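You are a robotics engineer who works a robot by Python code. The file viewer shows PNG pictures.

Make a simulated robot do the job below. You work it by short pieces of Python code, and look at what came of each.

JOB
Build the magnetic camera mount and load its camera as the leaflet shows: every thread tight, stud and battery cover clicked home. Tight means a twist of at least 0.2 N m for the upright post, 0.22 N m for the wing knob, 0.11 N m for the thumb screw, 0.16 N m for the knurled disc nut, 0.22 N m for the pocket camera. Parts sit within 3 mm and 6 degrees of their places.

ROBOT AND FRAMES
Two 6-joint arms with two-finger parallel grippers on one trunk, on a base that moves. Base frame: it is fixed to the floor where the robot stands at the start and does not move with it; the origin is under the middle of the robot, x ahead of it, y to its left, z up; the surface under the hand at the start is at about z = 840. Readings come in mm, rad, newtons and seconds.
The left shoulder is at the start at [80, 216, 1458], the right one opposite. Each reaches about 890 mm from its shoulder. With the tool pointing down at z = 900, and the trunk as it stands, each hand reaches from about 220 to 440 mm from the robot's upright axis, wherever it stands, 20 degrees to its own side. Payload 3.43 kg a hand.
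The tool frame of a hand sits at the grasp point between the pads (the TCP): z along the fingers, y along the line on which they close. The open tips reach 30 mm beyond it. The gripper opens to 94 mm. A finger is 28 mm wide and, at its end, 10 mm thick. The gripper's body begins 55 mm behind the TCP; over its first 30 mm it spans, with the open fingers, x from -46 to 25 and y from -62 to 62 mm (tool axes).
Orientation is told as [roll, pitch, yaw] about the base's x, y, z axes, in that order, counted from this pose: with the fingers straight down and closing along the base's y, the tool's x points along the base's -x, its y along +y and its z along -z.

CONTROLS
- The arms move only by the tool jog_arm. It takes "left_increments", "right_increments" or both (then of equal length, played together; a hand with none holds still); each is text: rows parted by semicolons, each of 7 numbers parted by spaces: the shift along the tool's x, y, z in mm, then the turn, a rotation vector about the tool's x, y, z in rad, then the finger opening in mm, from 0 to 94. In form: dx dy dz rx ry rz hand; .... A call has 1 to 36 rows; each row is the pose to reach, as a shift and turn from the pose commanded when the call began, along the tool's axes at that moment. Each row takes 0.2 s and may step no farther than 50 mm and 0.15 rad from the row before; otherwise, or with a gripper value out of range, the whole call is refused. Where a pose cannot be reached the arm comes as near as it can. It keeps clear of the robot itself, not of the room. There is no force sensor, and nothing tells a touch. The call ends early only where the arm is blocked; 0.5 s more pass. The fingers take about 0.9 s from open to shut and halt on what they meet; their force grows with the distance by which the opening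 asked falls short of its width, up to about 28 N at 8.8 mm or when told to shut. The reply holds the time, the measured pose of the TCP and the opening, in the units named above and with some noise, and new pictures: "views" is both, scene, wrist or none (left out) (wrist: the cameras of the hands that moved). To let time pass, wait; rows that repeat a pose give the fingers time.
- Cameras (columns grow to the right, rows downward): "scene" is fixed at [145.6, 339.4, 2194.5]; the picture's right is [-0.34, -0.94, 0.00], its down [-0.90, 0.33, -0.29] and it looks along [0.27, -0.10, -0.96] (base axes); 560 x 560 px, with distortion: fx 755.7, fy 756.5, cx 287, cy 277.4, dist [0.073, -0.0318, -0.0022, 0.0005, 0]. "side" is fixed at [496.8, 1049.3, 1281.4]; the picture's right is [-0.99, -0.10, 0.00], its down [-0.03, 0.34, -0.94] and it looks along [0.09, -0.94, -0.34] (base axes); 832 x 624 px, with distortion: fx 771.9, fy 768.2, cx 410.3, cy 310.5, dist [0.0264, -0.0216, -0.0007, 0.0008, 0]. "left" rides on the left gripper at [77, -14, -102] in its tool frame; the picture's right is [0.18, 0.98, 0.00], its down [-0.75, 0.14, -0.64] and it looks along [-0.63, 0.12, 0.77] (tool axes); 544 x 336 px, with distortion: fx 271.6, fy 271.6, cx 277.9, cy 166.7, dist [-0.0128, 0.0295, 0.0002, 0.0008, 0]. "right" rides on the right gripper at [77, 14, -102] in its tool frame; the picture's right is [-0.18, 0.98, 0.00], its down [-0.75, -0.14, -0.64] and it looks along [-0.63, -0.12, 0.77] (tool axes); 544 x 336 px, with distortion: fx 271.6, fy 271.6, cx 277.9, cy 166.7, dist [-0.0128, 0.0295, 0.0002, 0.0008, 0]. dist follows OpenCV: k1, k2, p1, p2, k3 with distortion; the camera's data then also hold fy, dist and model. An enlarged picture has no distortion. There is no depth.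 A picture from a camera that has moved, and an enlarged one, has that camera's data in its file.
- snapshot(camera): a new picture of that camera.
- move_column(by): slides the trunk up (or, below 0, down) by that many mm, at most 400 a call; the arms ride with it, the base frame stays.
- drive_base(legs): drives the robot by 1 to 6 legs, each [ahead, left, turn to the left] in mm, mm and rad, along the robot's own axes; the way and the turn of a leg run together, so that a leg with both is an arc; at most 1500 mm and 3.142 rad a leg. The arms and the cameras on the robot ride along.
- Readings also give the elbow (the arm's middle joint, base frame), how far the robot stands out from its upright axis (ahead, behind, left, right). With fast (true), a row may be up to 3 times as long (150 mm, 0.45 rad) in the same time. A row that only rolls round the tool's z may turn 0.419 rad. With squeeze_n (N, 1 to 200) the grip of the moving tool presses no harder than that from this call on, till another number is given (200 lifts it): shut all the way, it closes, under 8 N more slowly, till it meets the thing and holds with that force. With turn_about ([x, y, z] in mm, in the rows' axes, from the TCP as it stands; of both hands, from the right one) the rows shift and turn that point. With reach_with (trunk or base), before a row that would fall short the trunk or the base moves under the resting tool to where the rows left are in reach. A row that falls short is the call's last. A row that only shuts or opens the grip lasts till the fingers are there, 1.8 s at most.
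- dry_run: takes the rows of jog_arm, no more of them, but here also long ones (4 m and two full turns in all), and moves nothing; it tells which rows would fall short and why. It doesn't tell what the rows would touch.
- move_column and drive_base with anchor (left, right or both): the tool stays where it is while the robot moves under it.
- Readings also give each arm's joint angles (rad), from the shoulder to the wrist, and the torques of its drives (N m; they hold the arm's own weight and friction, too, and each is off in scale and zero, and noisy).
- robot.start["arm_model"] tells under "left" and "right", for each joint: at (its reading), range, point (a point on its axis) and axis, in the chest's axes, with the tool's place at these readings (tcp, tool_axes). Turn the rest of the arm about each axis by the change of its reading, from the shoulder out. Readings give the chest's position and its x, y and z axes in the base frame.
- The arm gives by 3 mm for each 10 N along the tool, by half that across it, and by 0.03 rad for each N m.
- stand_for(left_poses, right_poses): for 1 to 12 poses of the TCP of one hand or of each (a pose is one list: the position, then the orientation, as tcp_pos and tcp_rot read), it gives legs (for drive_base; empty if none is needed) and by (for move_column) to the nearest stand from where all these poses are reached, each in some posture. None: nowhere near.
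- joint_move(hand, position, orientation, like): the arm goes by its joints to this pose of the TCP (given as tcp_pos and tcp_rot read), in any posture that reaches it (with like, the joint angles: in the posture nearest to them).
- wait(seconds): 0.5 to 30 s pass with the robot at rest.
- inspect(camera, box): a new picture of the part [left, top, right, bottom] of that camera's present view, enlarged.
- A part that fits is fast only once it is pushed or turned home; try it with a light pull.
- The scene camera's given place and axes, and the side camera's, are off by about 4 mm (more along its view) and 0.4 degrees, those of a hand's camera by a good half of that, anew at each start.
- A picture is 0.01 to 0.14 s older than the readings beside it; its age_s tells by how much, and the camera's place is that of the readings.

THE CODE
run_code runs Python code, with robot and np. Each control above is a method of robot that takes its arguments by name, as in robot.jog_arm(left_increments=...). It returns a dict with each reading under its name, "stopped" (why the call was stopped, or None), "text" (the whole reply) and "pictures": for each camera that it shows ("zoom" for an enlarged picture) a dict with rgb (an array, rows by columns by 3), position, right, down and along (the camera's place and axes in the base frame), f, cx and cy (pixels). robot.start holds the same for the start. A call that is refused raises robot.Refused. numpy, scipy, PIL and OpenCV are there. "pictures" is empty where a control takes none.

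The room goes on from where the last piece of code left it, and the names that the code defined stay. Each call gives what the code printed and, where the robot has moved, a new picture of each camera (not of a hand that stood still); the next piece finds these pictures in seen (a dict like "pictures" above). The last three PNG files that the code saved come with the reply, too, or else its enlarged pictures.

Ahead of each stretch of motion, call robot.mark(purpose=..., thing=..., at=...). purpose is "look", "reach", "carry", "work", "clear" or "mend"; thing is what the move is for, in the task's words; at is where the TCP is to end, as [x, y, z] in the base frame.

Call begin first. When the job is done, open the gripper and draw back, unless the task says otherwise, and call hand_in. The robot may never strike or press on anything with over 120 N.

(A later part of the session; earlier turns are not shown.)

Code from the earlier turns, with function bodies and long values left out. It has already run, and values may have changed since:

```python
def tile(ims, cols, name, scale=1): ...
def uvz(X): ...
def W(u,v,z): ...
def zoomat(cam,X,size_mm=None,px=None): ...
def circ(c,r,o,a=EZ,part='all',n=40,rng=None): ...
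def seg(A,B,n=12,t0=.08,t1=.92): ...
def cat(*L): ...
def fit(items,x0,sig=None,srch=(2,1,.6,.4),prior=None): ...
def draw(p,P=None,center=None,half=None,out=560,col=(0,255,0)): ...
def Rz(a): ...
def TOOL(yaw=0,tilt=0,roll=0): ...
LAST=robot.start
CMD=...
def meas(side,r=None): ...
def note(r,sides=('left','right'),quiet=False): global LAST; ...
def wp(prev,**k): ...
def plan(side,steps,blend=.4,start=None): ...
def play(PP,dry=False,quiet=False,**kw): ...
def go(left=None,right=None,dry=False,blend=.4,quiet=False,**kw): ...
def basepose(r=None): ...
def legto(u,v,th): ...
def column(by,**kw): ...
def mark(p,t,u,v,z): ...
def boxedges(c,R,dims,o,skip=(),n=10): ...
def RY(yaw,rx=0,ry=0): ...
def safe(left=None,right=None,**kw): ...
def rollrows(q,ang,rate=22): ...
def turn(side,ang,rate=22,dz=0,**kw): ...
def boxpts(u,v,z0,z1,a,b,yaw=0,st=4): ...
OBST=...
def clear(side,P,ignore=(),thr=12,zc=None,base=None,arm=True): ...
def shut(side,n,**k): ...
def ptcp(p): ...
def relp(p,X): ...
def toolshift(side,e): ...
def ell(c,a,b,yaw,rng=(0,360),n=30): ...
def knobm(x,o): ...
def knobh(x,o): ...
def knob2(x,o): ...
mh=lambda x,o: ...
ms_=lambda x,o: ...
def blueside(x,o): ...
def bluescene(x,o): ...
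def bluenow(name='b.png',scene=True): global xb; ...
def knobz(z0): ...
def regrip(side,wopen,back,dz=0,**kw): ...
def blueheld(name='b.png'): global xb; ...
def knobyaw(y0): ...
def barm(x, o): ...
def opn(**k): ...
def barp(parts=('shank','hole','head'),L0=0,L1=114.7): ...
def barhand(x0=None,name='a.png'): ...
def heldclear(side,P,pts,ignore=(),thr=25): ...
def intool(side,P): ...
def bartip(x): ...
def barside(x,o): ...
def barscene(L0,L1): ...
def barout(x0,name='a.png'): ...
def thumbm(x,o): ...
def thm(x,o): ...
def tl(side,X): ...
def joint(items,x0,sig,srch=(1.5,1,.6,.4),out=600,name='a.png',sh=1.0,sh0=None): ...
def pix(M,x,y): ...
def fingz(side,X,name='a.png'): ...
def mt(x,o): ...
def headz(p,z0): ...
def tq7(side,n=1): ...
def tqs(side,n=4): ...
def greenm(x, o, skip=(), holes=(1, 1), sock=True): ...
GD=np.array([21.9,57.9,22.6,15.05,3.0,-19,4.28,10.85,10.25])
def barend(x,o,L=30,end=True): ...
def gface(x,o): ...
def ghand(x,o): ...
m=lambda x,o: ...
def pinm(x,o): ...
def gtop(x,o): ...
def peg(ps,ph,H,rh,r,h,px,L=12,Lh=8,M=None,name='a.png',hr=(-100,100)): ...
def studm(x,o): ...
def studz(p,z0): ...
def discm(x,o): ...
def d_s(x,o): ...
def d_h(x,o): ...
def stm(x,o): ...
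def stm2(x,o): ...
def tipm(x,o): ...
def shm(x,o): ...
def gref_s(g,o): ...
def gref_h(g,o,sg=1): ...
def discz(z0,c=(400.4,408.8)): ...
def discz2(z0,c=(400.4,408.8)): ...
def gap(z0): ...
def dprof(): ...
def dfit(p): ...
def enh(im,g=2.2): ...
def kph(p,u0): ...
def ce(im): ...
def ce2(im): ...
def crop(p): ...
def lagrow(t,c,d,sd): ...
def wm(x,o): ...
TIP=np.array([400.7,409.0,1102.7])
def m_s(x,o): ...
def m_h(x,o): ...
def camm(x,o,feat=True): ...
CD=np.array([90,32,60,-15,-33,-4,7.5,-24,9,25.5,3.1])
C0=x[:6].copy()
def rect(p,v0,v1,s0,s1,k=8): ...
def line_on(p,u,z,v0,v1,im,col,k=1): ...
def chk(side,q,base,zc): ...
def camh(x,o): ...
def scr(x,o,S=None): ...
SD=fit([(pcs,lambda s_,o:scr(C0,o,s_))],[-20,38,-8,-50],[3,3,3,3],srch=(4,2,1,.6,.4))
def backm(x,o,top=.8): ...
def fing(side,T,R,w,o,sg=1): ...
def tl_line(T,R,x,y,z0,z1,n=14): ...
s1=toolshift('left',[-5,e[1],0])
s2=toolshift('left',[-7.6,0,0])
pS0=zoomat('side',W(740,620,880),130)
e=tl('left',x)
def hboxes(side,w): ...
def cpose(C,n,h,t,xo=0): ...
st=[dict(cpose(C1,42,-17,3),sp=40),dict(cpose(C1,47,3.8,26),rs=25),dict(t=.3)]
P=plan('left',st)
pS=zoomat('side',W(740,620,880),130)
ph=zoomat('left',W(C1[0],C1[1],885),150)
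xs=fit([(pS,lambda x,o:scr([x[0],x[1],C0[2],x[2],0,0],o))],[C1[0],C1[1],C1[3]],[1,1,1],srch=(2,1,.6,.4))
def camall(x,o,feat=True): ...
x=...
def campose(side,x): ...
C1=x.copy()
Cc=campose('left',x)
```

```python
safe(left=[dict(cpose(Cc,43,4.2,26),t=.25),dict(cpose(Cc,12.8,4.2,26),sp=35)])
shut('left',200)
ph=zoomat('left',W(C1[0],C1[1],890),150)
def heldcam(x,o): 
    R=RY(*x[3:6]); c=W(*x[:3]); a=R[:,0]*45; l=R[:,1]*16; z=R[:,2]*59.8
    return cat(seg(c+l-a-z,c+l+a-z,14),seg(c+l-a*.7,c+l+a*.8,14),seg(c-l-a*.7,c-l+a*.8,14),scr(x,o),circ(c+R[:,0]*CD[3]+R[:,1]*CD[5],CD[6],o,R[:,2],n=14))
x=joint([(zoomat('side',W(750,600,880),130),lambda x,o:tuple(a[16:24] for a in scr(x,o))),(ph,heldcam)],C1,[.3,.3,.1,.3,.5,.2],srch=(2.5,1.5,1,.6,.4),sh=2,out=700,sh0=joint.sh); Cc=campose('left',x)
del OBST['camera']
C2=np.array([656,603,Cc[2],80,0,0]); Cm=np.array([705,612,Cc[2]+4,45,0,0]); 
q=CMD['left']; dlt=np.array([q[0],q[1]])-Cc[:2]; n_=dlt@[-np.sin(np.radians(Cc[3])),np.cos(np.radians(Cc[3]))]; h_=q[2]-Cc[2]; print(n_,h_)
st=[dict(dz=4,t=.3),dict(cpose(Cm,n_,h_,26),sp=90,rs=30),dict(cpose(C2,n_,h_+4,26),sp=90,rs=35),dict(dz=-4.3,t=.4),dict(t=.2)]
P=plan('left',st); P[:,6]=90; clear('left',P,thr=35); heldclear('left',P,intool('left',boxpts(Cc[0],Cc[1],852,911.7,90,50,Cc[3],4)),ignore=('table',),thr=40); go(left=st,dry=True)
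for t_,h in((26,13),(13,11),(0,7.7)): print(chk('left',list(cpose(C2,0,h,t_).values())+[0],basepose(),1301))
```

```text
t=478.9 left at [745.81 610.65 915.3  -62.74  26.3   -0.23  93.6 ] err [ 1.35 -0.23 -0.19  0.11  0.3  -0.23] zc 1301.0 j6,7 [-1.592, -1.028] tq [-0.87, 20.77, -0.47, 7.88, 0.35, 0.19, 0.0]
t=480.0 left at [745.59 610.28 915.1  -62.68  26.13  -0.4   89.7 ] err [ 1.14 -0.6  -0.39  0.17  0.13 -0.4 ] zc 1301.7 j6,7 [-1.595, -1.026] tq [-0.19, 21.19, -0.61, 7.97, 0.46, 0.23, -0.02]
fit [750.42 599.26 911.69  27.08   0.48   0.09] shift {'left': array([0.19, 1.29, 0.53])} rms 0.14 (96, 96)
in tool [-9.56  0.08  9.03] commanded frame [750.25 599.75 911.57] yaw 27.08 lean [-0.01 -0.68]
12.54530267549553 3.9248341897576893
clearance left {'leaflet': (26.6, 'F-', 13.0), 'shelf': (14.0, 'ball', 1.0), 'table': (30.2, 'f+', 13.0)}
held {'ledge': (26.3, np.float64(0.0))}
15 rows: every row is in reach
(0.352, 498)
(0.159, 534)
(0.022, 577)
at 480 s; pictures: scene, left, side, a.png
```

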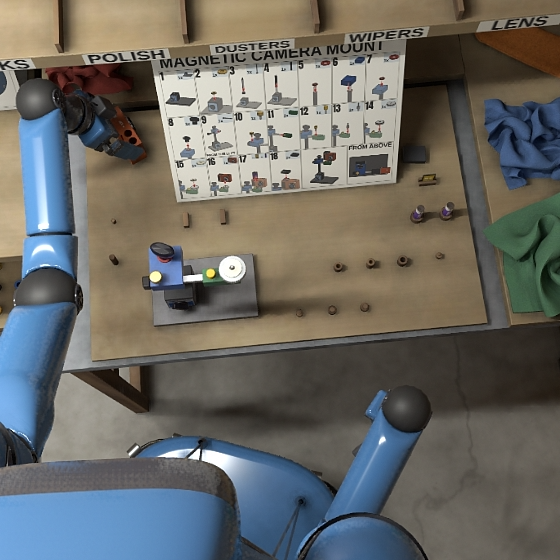

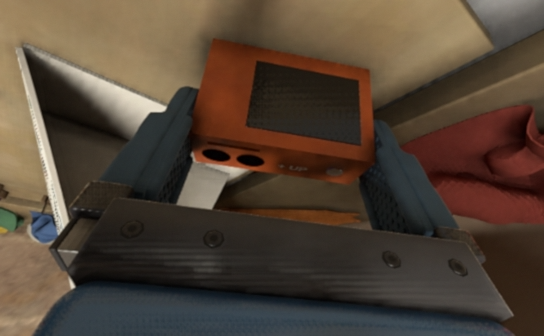

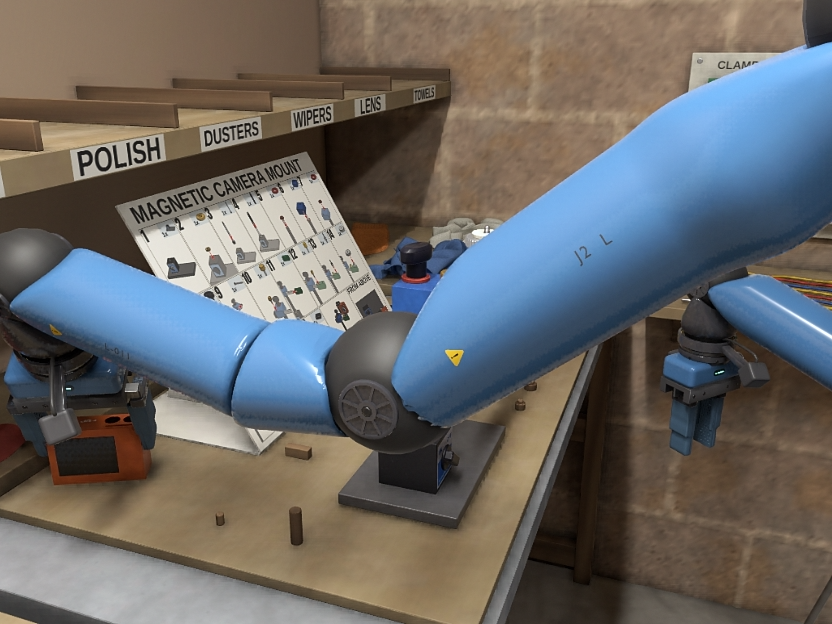

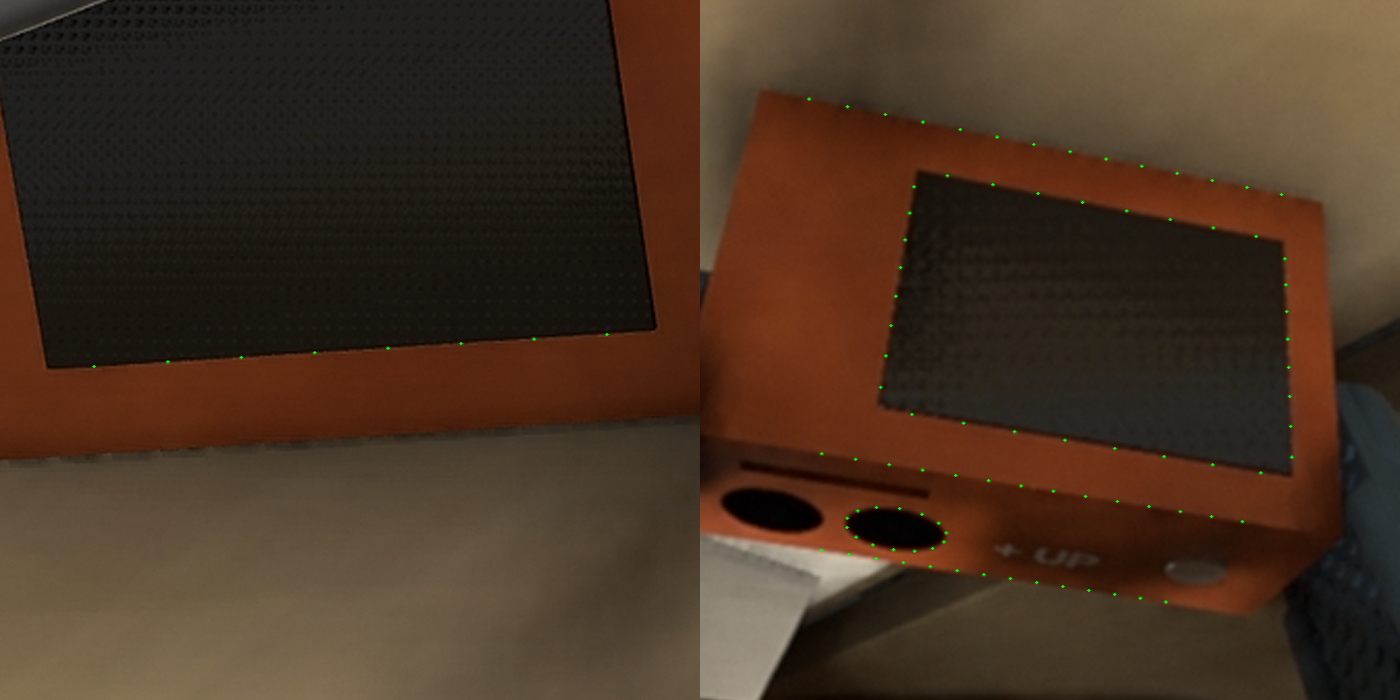

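```python
mark('carry','pocket camera',644,605,916)
safe(left=st)
ph=zoomat('left',W(C2[0],C2[1],890),150); pS=zoomat('side',W(C2[0],C2[1],880),130)
def sidecam(x,o): 
    R=RY(*x[3:6]); c=W(*x[:3]); a=R[:,0]*45; l=R[:,1]*16; z=R[:,2]*59.8
    return cat(seg(c+a+l-z,c+a-l-z,8),seg(c+a+l-z,c+a+l,6,.05,.45),seg(c+a-l-z,c+a-l,6,.05,.45),seg(c+a+l-z,c-a+l-z,10))
tile([draw(pS,sidecam(C2,None)[0],W(C2[0],C2[1],880),320,700),draw(ph,heldcam(C2,None)[0],out=700)],2,'s1.png')
```

```text
t=483.1 left at [644.78 606.64 916.8  -10.26  25.95  -0.29  89.7 ] err [ 1.13  1.46  1.61 -0.26 -0.05 -0.29] zc 1301.7 j6,7 [-1.655, -0.005] tq [0.01, 15.31, -0.71, 8.28, 0.11, 0.44, -0.01]
Traceback (most recent call last):
  File "code182", line 7, in <module>
    tile([draw(pS,sidecam(C2,None)[0],W(C2[0],C2[1],880),320,700),draw(ph,heldcam(C2,None)[0],out=700)],2,'s1.png')
                                                                          ~~~~~~~^^^^^^^^^
  File "code181", line 6, in heldcam
    return cat(seg(c+l-a-z,c+l+a-z,14),seg(c+l-a*.7,c+l+a*.8,14),seg(c-l-a*.7,c-l+a*.8,14),scr(x,o),circ(c+R[:,0]*CD[3]+R[:,1]*CD[5],CD[6],o,R[:,2],n=14))
                                                                                                    ~~~~^^^^^^^^^^^^^^^^^^^^^^^^^^^^^^^^^^^^^^^^^^^^^^^^^
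  File "code9", line 22, in circ
    e1,e2,a=basis(a); dd=o-c; ph=np.arctan2(dd@e2,dd@e1)
                         ~^~
TypeError: unsupported operand type(s) for -: 'NoneType' and 'float'
at 483 s; pictures: scene, left, side, 990_zoom.png, 991_zoom.png
```

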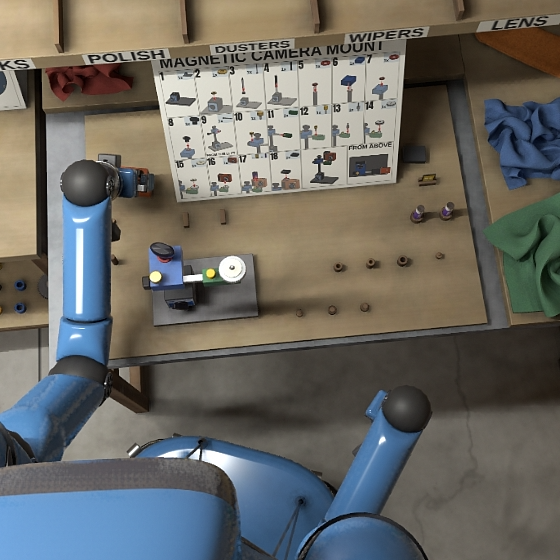

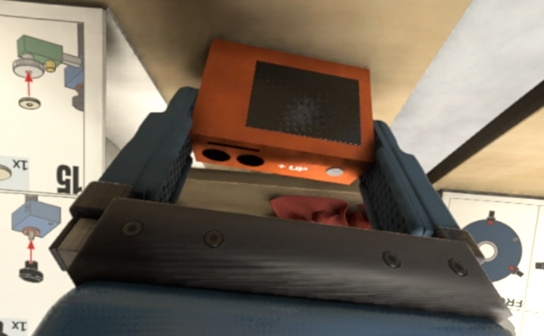

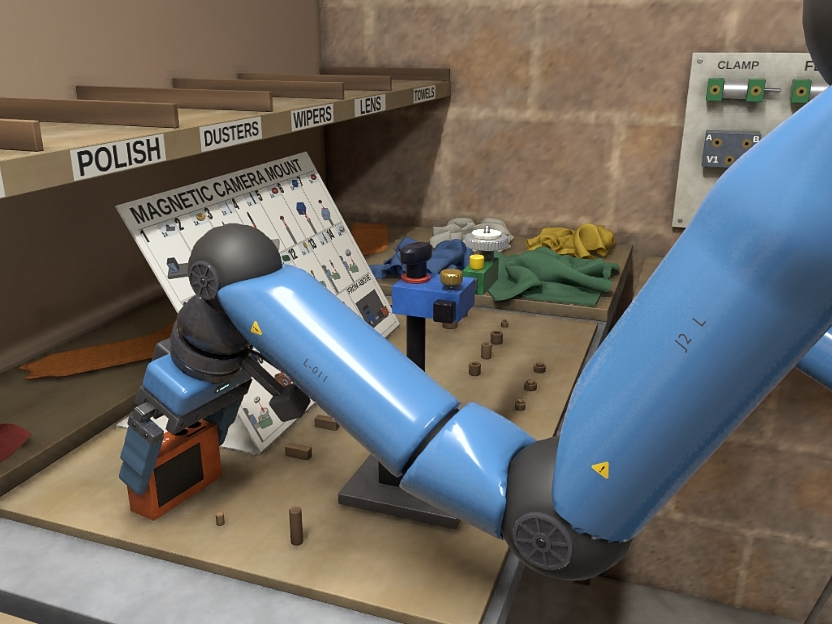

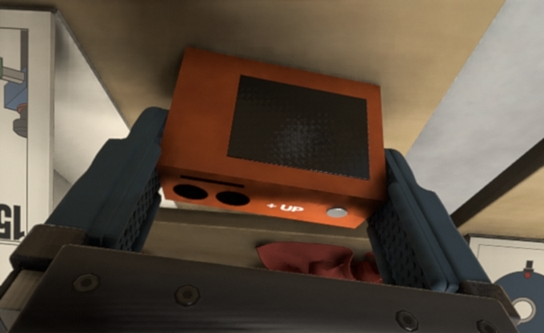

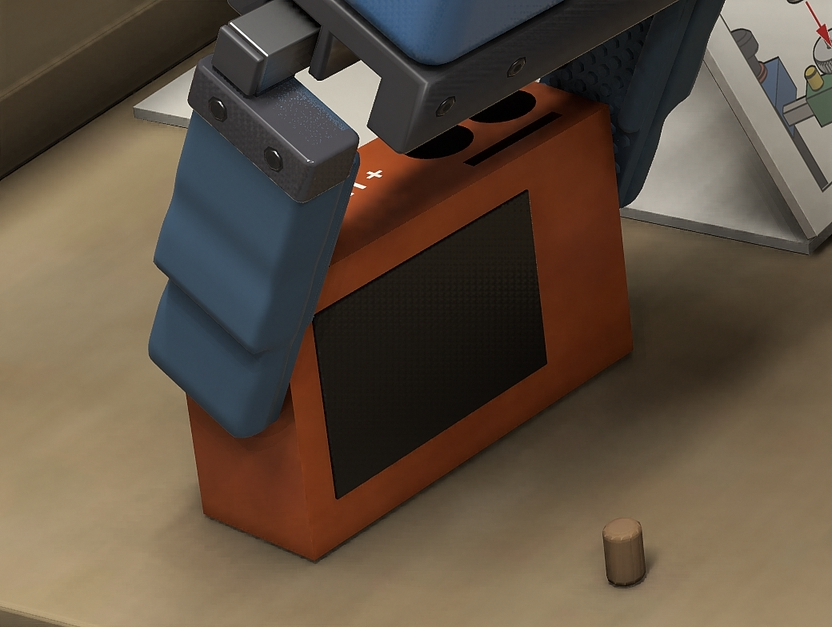

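```python
import inspect as _ins
print(CMD)
print(C2, CD)
print(list(OBST.keys()))
p=robot.snapshot(camera='left')
print(p['text'][:1500])
```

```text
{'left': array([643.65, 605.18, 915.19, -10.  ,  26.  ,   0.  ,   0.  ]), 'right': array([176.25, 160.79, 792.  , -40.25,   0.  ,   0.  ,  34.  ])}
[656.   603.   911.57  80.     0.     0.  ] [ 90.   32.   60.  -15.  -33.   -4.    7.5 -24.    9.   25.5   3.1]
['post', 'foot', 'cube', 'switch', 'plate', 'leaflet', 'shelf', 'table', 'blue', 'bat1', 'bat2', 'card', 'sleeve', 'red', 'peg', 'bar', 'knob', 'thumb', 'green', 'pin', 'stud', 'disc', 'peg2', 'ledge', 'white']
taken
at 483 s; pictures: none, as the robot has not moved
```

```python
from PIL import Image
a=zoomat('side',W(656,603,885),170)
b=zoomat('scene',W(656,603,885),200)
c=robot.snapshot(camera='left')['pictures']['left']
print(type(a), a.keys() if hasattr(a,'keys') else None)
Image.fromarray(a['rgb']).save('t1.png'); Image.fromarray(b['rgb']).save('t2.png'); Image.fromarray(c['rgb']).resize((1088,672)).save('t3.png')
```

```text
<class 'dict'> dict_keys(['position', 'right', 'down', 'along', 'f', 'cx', 'cy', 'age_s', 'rgb', 'cam'])
at 483 s; pictures: t1.png, t2.png, t3.png
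```

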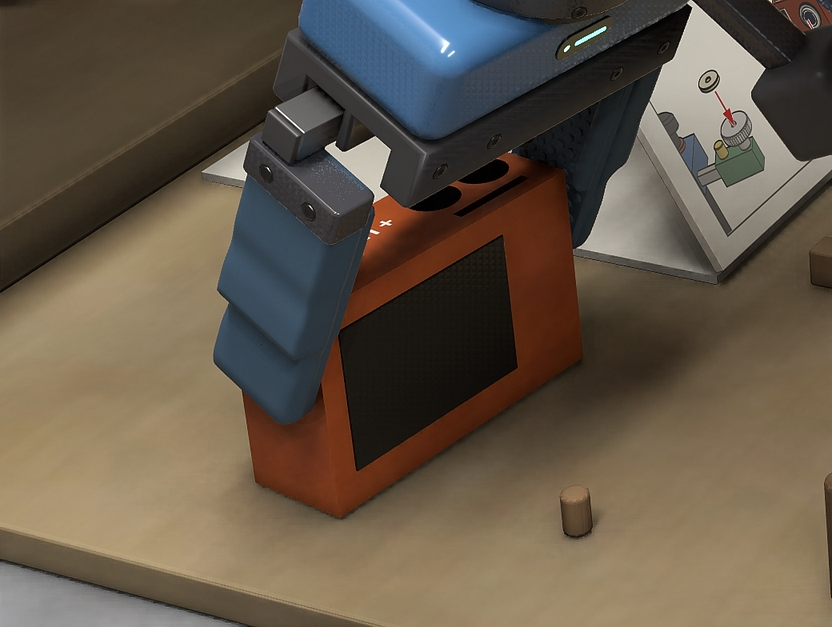

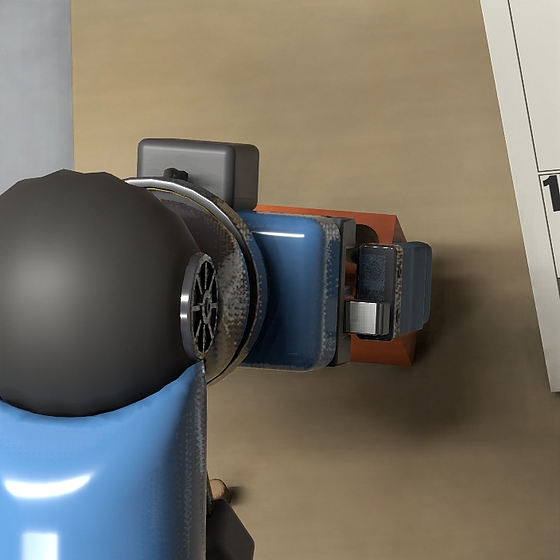

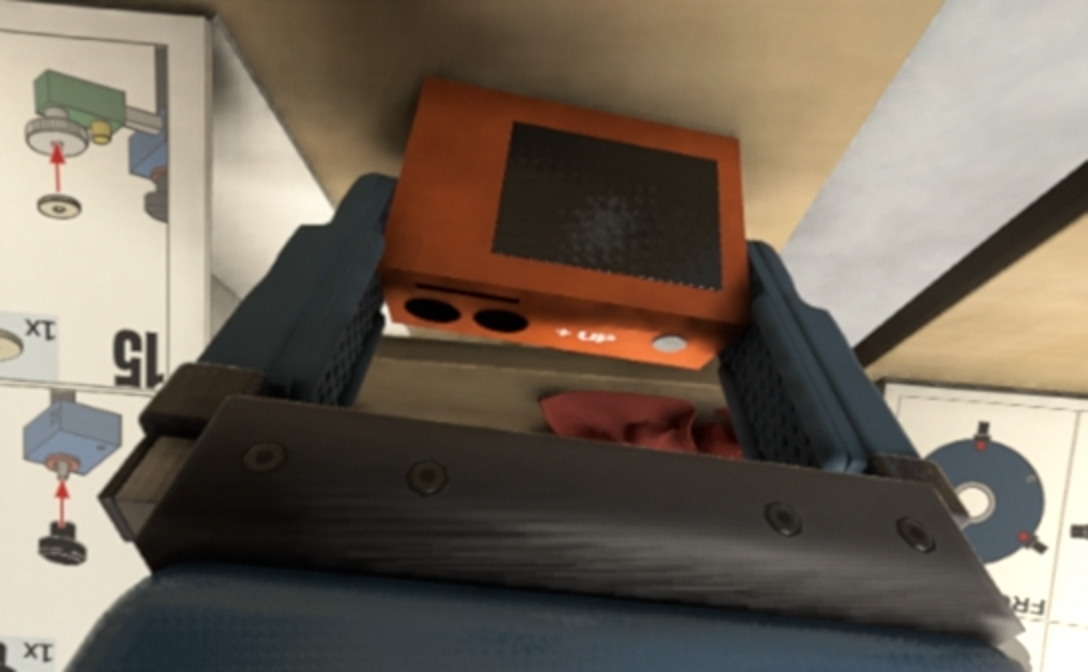

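```python
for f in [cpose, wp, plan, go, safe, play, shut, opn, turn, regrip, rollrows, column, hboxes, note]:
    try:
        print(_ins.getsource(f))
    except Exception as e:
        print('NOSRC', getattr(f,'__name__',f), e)
ps=zoomat('side',W(656,603,885),150)
ph=dict(robot.snapshot(camera='left')['pictures']['left'],cam='left')
x=joint([(ps,sidecam),(ph,heldcam)],list(C2),[2,2,2,2,1.5,1.5],name='t4.png')
print(campose('left',x))
print(meas('left'))
```

```text
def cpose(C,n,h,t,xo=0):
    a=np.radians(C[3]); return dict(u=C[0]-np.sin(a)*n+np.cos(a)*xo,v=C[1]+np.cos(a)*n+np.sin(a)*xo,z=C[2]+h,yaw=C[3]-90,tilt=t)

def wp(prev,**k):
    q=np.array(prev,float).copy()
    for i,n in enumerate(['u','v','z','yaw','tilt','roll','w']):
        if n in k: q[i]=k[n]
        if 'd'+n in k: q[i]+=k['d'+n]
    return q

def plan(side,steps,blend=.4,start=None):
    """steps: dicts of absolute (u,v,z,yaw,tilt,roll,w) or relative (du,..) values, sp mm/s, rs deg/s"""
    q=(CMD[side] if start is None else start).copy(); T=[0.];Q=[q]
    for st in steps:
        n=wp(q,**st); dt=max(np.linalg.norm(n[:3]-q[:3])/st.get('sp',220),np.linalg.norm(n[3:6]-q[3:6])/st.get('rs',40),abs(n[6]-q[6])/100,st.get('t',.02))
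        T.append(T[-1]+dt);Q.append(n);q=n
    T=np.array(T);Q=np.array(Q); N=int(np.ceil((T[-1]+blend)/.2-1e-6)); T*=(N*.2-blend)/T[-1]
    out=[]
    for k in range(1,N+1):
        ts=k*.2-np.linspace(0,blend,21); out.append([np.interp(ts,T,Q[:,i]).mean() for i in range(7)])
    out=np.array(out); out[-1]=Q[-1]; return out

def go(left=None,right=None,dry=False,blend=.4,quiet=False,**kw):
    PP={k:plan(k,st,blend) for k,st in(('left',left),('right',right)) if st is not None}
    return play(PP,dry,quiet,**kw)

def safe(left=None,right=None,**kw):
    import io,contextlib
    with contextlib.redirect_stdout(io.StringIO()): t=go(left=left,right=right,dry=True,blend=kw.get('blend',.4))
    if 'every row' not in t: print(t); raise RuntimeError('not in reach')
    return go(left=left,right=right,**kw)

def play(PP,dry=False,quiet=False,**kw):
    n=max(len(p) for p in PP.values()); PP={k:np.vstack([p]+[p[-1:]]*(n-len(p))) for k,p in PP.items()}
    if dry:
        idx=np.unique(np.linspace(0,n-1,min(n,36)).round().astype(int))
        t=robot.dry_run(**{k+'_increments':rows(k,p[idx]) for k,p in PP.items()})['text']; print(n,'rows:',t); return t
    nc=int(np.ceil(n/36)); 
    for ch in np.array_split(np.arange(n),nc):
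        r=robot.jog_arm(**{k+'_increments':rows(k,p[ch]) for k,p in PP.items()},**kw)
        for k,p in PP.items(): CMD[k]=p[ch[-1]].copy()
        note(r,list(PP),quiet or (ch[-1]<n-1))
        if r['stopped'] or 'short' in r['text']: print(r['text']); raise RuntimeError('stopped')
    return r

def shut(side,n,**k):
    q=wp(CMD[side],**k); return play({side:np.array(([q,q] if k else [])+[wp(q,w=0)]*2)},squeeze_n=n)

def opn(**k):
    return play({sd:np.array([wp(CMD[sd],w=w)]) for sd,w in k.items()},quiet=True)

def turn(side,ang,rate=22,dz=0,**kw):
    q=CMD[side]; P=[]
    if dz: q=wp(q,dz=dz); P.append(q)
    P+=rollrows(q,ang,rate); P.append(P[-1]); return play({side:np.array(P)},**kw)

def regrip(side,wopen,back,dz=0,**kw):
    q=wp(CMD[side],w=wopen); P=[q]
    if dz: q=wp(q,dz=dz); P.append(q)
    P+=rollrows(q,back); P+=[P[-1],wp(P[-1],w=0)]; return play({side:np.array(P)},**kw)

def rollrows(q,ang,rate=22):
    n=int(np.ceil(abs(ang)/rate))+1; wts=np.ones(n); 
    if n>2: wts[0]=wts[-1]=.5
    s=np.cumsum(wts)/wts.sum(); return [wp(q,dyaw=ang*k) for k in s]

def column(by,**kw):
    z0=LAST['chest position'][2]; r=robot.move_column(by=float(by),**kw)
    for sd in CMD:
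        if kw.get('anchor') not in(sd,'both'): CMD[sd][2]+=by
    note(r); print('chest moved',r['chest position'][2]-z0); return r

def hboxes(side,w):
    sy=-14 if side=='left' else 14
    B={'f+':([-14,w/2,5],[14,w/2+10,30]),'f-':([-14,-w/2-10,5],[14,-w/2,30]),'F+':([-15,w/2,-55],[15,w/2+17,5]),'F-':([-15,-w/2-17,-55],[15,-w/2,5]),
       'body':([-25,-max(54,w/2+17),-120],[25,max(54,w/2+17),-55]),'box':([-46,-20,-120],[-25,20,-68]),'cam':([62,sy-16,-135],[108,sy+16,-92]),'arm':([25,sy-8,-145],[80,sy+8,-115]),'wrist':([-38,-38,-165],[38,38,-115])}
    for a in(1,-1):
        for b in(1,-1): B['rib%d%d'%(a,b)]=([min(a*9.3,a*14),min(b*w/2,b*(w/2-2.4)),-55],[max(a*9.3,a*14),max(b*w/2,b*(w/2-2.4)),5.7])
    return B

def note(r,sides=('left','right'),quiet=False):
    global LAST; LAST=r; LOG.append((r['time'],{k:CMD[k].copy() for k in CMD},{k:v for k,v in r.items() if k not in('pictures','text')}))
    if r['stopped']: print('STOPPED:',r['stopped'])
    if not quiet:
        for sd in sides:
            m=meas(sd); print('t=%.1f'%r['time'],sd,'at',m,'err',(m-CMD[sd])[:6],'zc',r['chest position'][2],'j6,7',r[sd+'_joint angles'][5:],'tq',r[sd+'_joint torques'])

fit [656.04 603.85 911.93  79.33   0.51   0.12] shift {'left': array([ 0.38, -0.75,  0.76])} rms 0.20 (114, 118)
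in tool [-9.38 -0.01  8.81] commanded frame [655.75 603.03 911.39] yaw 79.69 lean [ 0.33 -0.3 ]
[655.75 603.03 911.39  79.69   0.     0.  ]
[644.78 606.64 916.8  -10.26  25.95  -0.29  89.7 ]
at 483 s; pictures: t4.png
```

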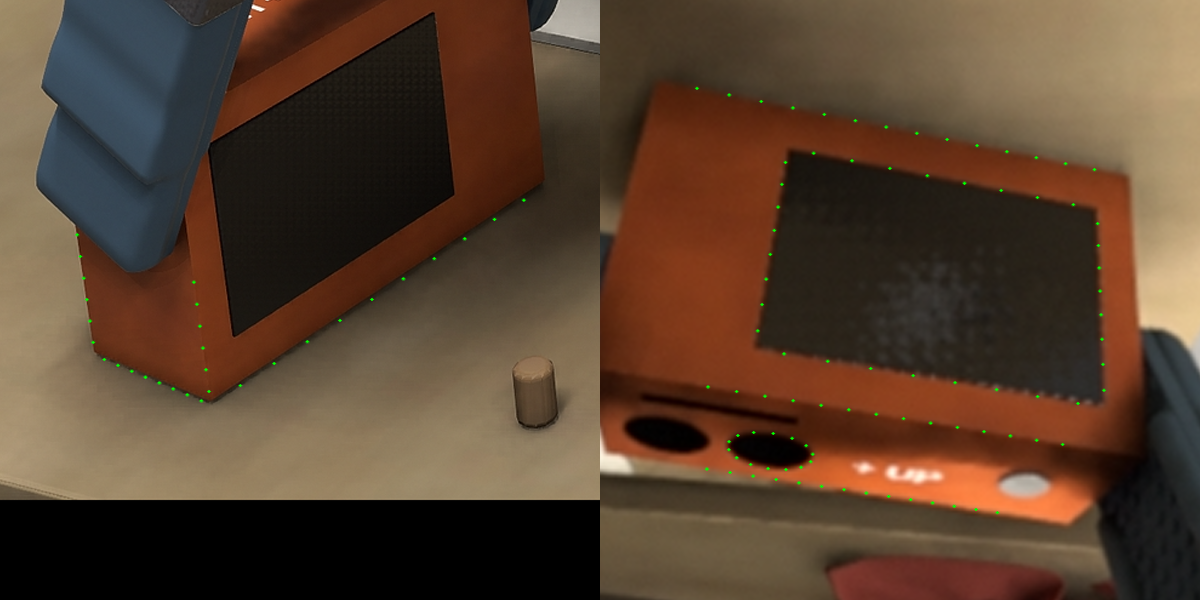

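```python
C3=np.array([655.75,603.03,911.39,79.7,0,0])
def campts(C,st=2.0):
    a=np.radians(C[3]); ex=np.array([np.cos(a),np.sin(a),0]); ey=np.array([-np.sin(a),np.cos(a),0]); P=[]
    for x_ in np.arange(-45,45.1,st):
        for y_ in np.arange(-16,16.1,st): P.append((x_,y_,0))
        for z_ in np.arange(0,60.1,st*2): P+= [(x_,-16,-z_),(x_,16,-z_)]
    for y_ in np.arange(-16,16.1,st):
        for z_ in np.arange(0,60.1,st): P+= [(-45,y_,-z_),(45,y_,-z_)]
    for t_ in np.arange(0,6.28,.15):
        for y_ in(-18,-21,-25): P.append((16.2+19.7*np.cos(t_),y_,-32.7+19.7*np.sin(t_)))
    P=np.array(P); return np.array(C[:3])+P[:,:1]*ex+P[:,1:2]*ey+P[:,2:]*[0,0,1]
OBST['camera']=campts(C3)
st0=wp(CMD['left'],w=94)
st=[dict(**cpose(C3,11.5,13.5,25),sp=60),dict(**cpose(C3,0,7.7,0),rs=30),dict(t=.3)]
P=plan('left',st,start=st0,blend=.3)
print(P.round(1))
clear('left',P,thr=25)
print([chk('left',q,basepose(),LAST['chest position'][2]) for q in P])
play({'left':P},dry=True)
```

```text
[[644.  605.1 919.1 -10.1  25.5   0.   94. ]
 [645.7 604.9 923.8 -10.3  22.2   0.   94. ]
 [648.3 604.4 922.9 -10.3  16.4   0.   94. ]
 [651.  603.9 921.5 -10.3  10.4   0.   94. ]
 [653.7 603.4 920.1 -10.3   4.5   0.   94. ]
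 [655.5 603.1 919.2 -10.3   0.5   0.   94. ]
 [655.8 603.  919.1 -10.3   0.    0.   94. ]
 [655.8 603.  919.1 -10.3   0.    0.   94. ]]
clearance left {'leaflet': (22.4, 'F-', 7.0), 'camera': (1.6, 'rib1-1', 0.5)}
[(0.344, 490), (0.277, 498), (0.194, 517), (0.122, 538), (0.061, 560), (0.028, 575), (0.024, 577), (0.024, 577)]
8 rows: every row is in reach
at 483 s; pictures: scene, side
```

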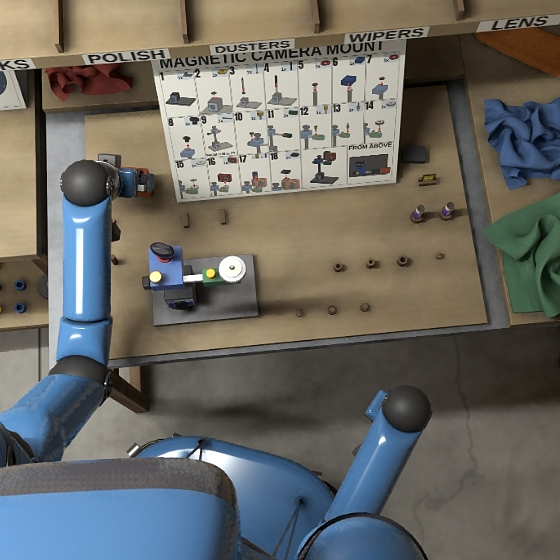

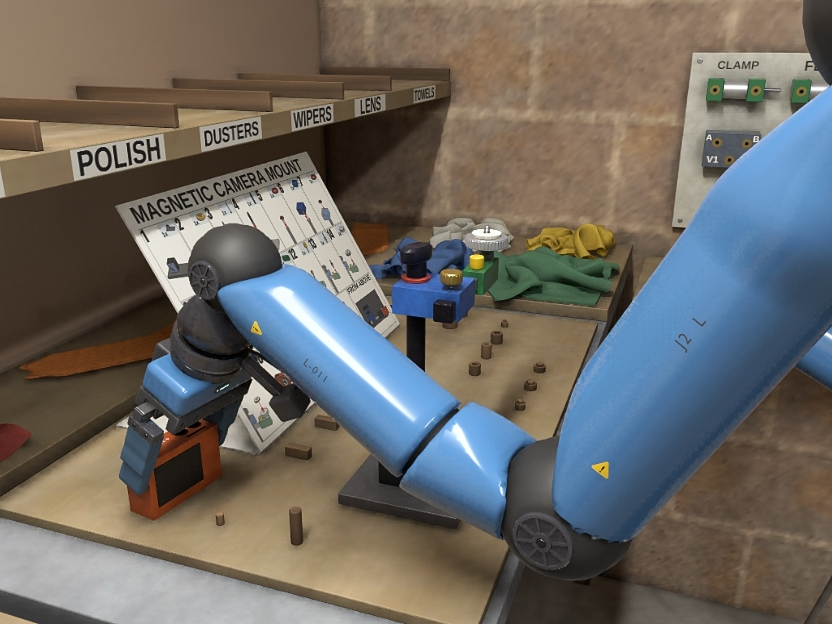

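```python
mark('reach','pocket camera',655.75,603.03,919.1)
opn(left=94)
r=play({'left':P})
ps=zoomat('side',W(656,603,895),150)
ph=dict(robot.snapshot(camera='left')['pictures']['left'],cam='left')
Image.fromarray(ps['rgb']).save('u1.png')
x=joint([(ps,sidecam),(ph,heldcam)],list(C3),[2,2,2,2,1.5,1.5],name='u2.png')
print(campose('left',x))
```

```text
t=485.6 left at [657.17 603.86 920.5  -10.14  -0.06  -0.06  93.9 ] err [ 1.42  0.83  1.41  0.16 -0.06 -0.06] zc 1301.7 j6,7 [-1.99, -0.002] tq [-0.26, 18.09, -0.53, 7.57, 0.06, 0.03, -0.03]
fit [656.83 603.01 911.19  80.15  -0.03   0.12] shift {'left': array([ 0.57, -0.51,  1.06])} rms 0.14 (115, 118)
in tool [-0.18  0.5   9.15] commanded frame [656.02 603.49 909.94] yaw 80.05 lean [-0.08  0.03]
[656.02 603.49 909.94  80.05   0.     0.  ]
at 486 s; pictures: scene, left, side, u1.png, u2.png
```

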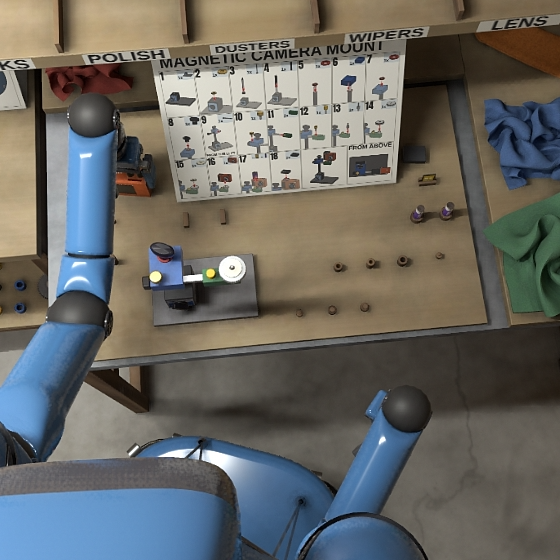

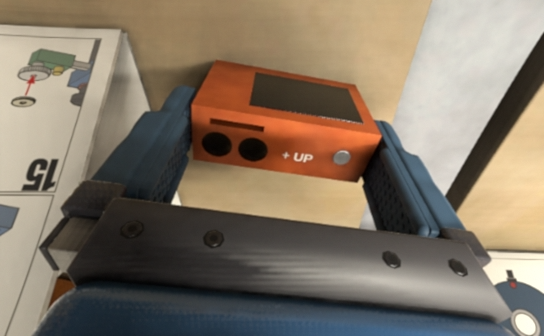

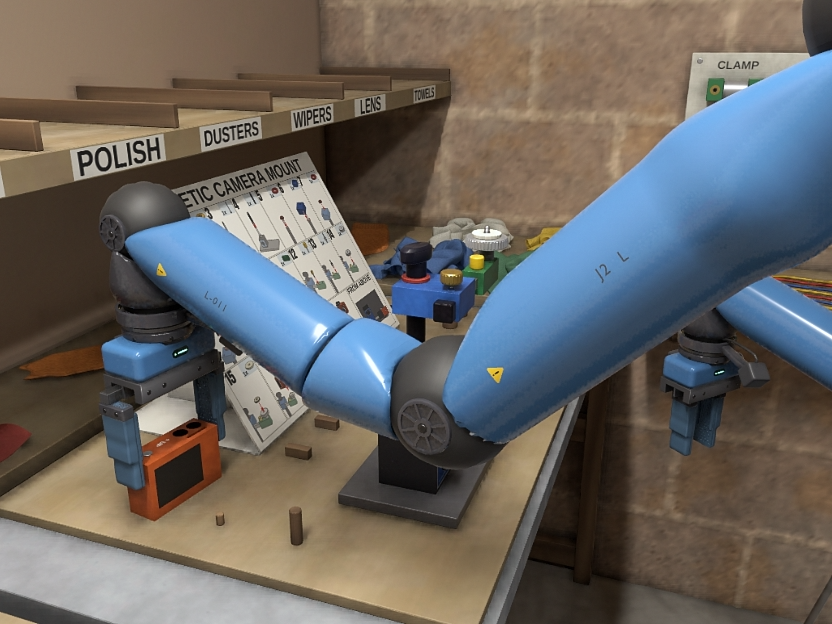

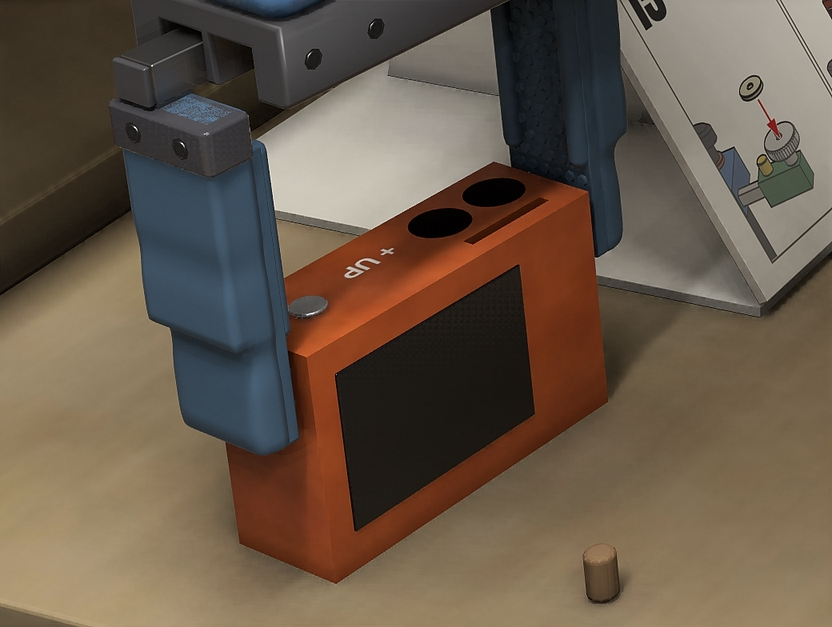

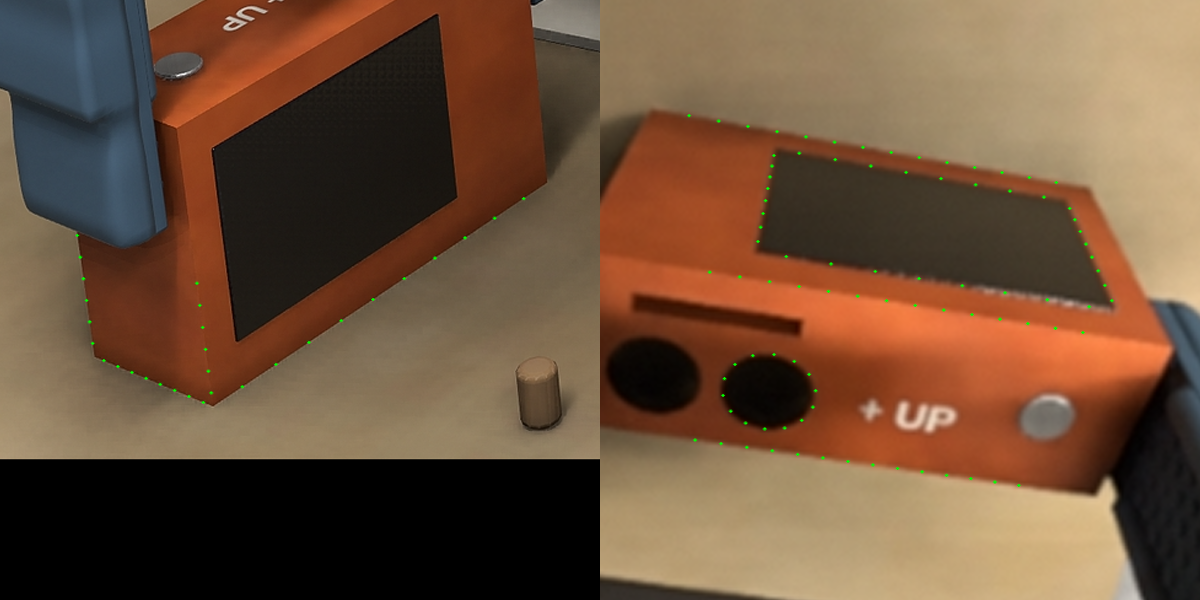

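```python
del OBST['camera']
shut('left',200,du=.2,dv=.45,dz=-1.2)
q=CMD['left'].copy()
for dz in(0,50,100,150,205):
    clear('left',np.array([wp(q,dz=dz)]),zc=LAST['chest position'][2]+dz,thr=30)
    clear('right',np.array([wp(CMD['right'],dz=dz)]),zc=LAST['chest position'][2]+dz,thr=30)
print(meas('left'))
```

```text
t=487.1 left at [658.04 604.09 919.8  -10.26  -0.06  -0.06  89.9 ] err [ 2.09  0.61  1.91  0.04 -0.06 -0.06] zc 1301.8 j6,7 [-1.984, -0.003] tq [-0.35, 18.61, -1.05, 7.56, 0.0, -0.02, 0.0]
clearance left {}
clearance right {}
clearance left {'shelf': (22.3, 'ball', 0.0)}
clearance right {}
clearance left {'shelf': (24.2, 'wrist', 0.0)}
clearance right {}
clearance left {'shelf': (19.8, 'box', 0.0)}
clearance right {}
clearance left {'shelf': (19.8, 'box', 0.0)}
clearance right {}
[658.04 604.09 919.8  -10.26  -0.06  -0.06  89.9 ]
at 487 s; pictures: scene, left, side
```

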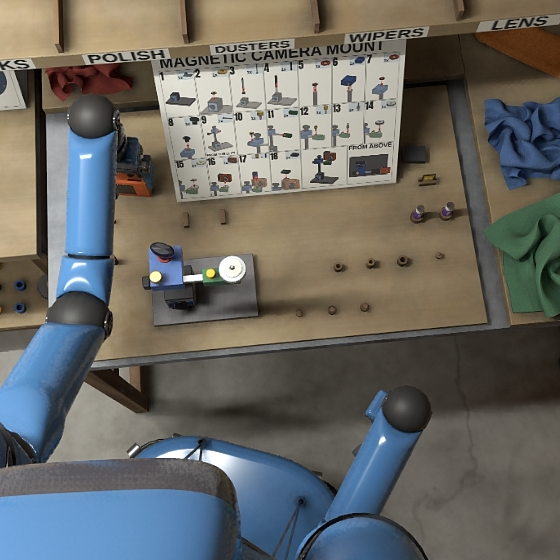

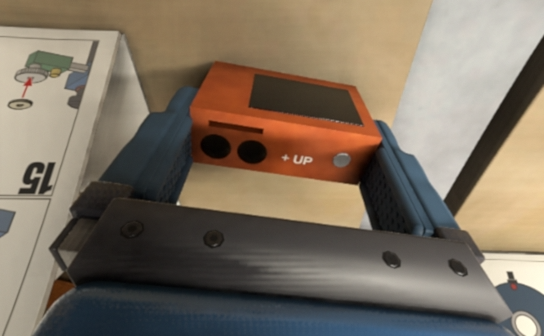

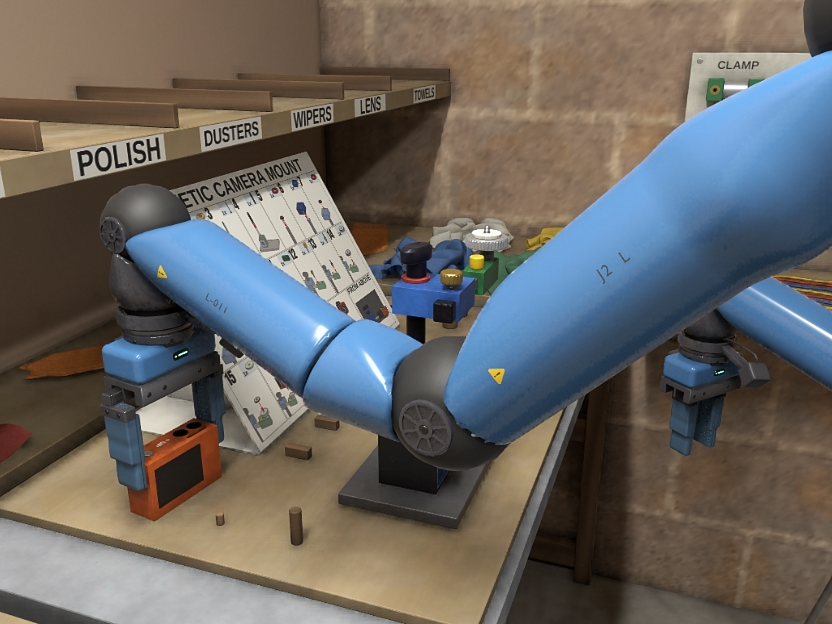

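```python
mark('carry','pocket camera',400.6,409,1175)
column(205)
ph=dict(robot.snapshot(camera='left')['pictures']['left'],cam='left')
ps=zoomat('side',W(656,603,1090),150)
x=joint([(ps,sidecam),(ph,heldcam)],[656.8,603.5,1116.5,80,0,0],[2,2,2,2,1.5,1.5],name='u3.png')
print(campose('left',x))
HP=intool('left',campts(np.array([*CMD['left'][:2],CMD['left'][2]-8,CMD['left'][3]+90]),3))
def drivepath(leg,n=10):
    b0=basepose(); out=[]
    for s in np.linspace(0,1,n+1):
        t=leg[2]*s; d=np.array([leg[0]*s,leg[1]*s,0.])
        if abs(t)>1e-5: d*=np.sin(t/2)/(t/2)
        D=Rz(b0[2]+t/2)@d; b1=(b0[0]+D[0],b0[1]+D[1],b0[2]+t); Q={}
        for sd in CMD:
            X=W(*CMD[sd][:3]); X=Rz(t)@(X-[b0[0],b0[1],0])+[b1[0],b1[1],0]; q=CMD[sd].copy(); q[:3]=uvz(X); q[3]+=np.degrees(t); Q[sd]=q
        out.append((b1,Q))
    return out
leg=legto(-262,400,0); print(leg)
for b1,Q in drivepath(leg):
    print(uvz(np.array([b1[0],b1[1],0]))[:2].round(),Q['left'][:4].round(),Q['right'][:4].round())
    clear('left',np.array([Q['left']]),base=b1,thr=40); heldclear('left',np.array([Q['left']]*2),HP,thr=50); clear('right',np.array([Q['right']]),base=b1,thr=40)
```

```text
t=490.2 left at [ 656.39  604.08 1123.6   -10.26   -0.06   -0.06   89.9 ] err [ 0.44  0.6   0.71  0.04 -0.06 -0.06] zc 1502.7 j6,7 [-1.993, -0.003] tq [-0.41, 19.38, -0.97, 8.14, 0.03, -0.13, -0.04]
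t=490.2 right at [174.15 156.98 996.9  -40.45  -0.11   0.06  34.3 ] err [-2.1  -3.81 -0.1  -0.21 -0.11  0.06] zc 1502.7 j6,7 [-1.869, 0.119] tq [1.03, 4.47, -1.26, 7.26, 0.06, 0.11, 0.08]
chest moved 200.9000000000001
fit [ 657.03  602.86 1115.1    80.14   -0.16    0.17] shift {'left': array([ 1.12, -0.07,  1.17])} rms 0.15 (115, 118)
in tool [-0.27  0.23  7.1 ] commanded frame [ 656.26  603.66 1115.79] yaw 80.05 lean [-0.08  0.07]
[ 656.26  603.66 1115.79   80.05    0.      0.  ]
[-204.34816184246878, -164.19772519288276, 0.3530856103504712]
[-33. 525.] [ 656.  603. 1123.  -10.] [176. 161. 997. -40.]
clearance left {'shelf': (19.8, 'box', 0.0)}
held {}
clearance right {}
[-58. 516.] [ 628.  619. 1123.   -8.] [164. 160. 997. -38.]
clearance left {}
held {}
clearance right {}
[-82. 507.] [ 600.  633. 1123.   -6.] [152. 158. 997. -36.]
clearance left {}
held {}
clearance right {}
[-106.  496.] [ 571.  647. 1123.   -4.] [141. 156. 997. -34.]
clearance left {}
held {}
clearance right {}
[-130.  485.] [ 541.  659. 1123.   -2.] [129. 154. 997. -32.]
clearance left {}
held {}
clearance right {}
[-153.  473.] [ 512.  671. 1123.   -0.] [117. 151. 997. -30.]
clearance left {}
held {}
clearance right {}
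[-176.  460.] [ 481.  681. 1123.    2.] [105. 148. 997. -28.]
clearance left {}
held {}
clearance right {}
[-198.  446.] [ 451.  691. 1123.    4.] [ 94. 144. 997. -26.]
clearance left {}
held {}
clearance right {}
[-220.  431.] [ 420.  699. 1123.    6.] [ 83. 140. 997. -24.]
clearance left {}
held {}
clearance right {}
[-241.  416.] [ 389.  706. 1123.    8.] [ 71. 135. 997. -22.]
clearance left {}
held {}
clearance right {}
[-262.  400.] [ 358.  712. 1123.   10.] [ 60. 131. 997. -20.]
clearance left {}
held {}
clearance right {}
at 490 s; pictures: scene, right, left, side, u3.png
```

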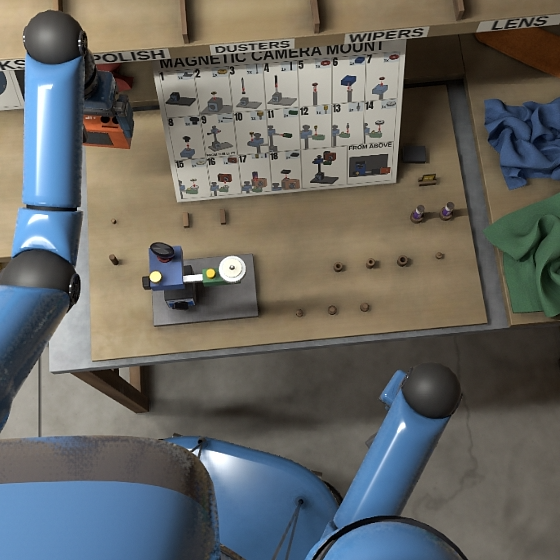

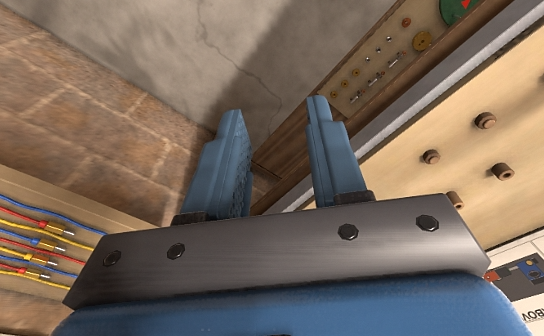

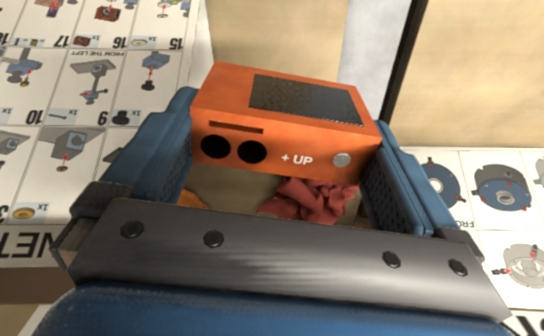

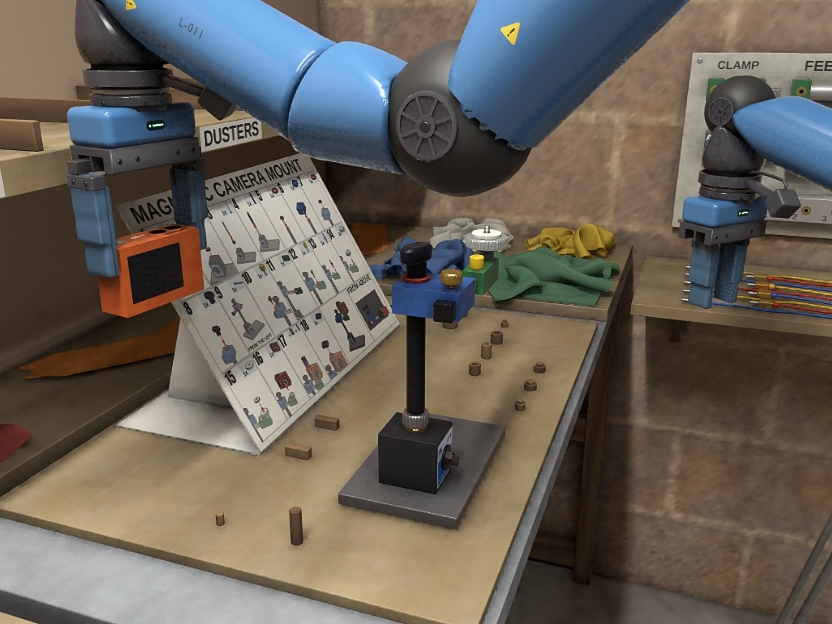

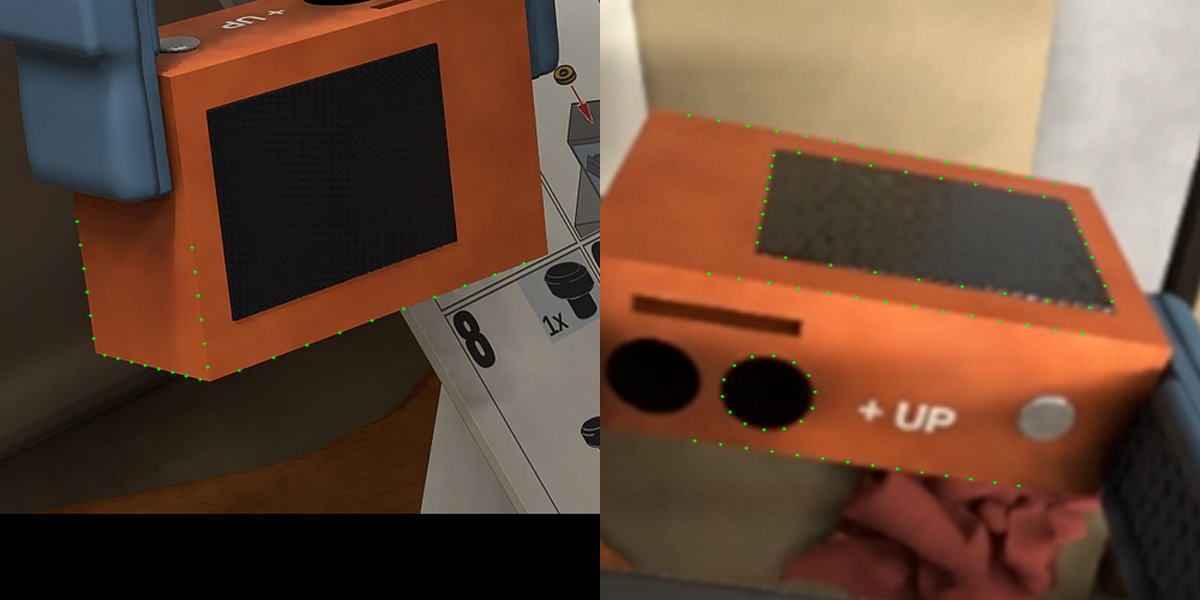

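```python
print(SD,GD,TIP)
a=zoomat('side',W(400.6,409,1090),60); b=zoomat('scene',W(400.6,409,1090),60)
Image.fromarray(a['rgb']).save('v1.png'); Image.fromarray(b['rgb']).save('v2.png')
```

```text
[-20.07  37.81  -7.76 -49.7 ] [ 21.9   57.9   22.6   15.05   3.   -19.     4.28  10.85  10.25] [ 400.7  409.  1102.7]
at 490 s; pictures: v1.png, v2.png
```

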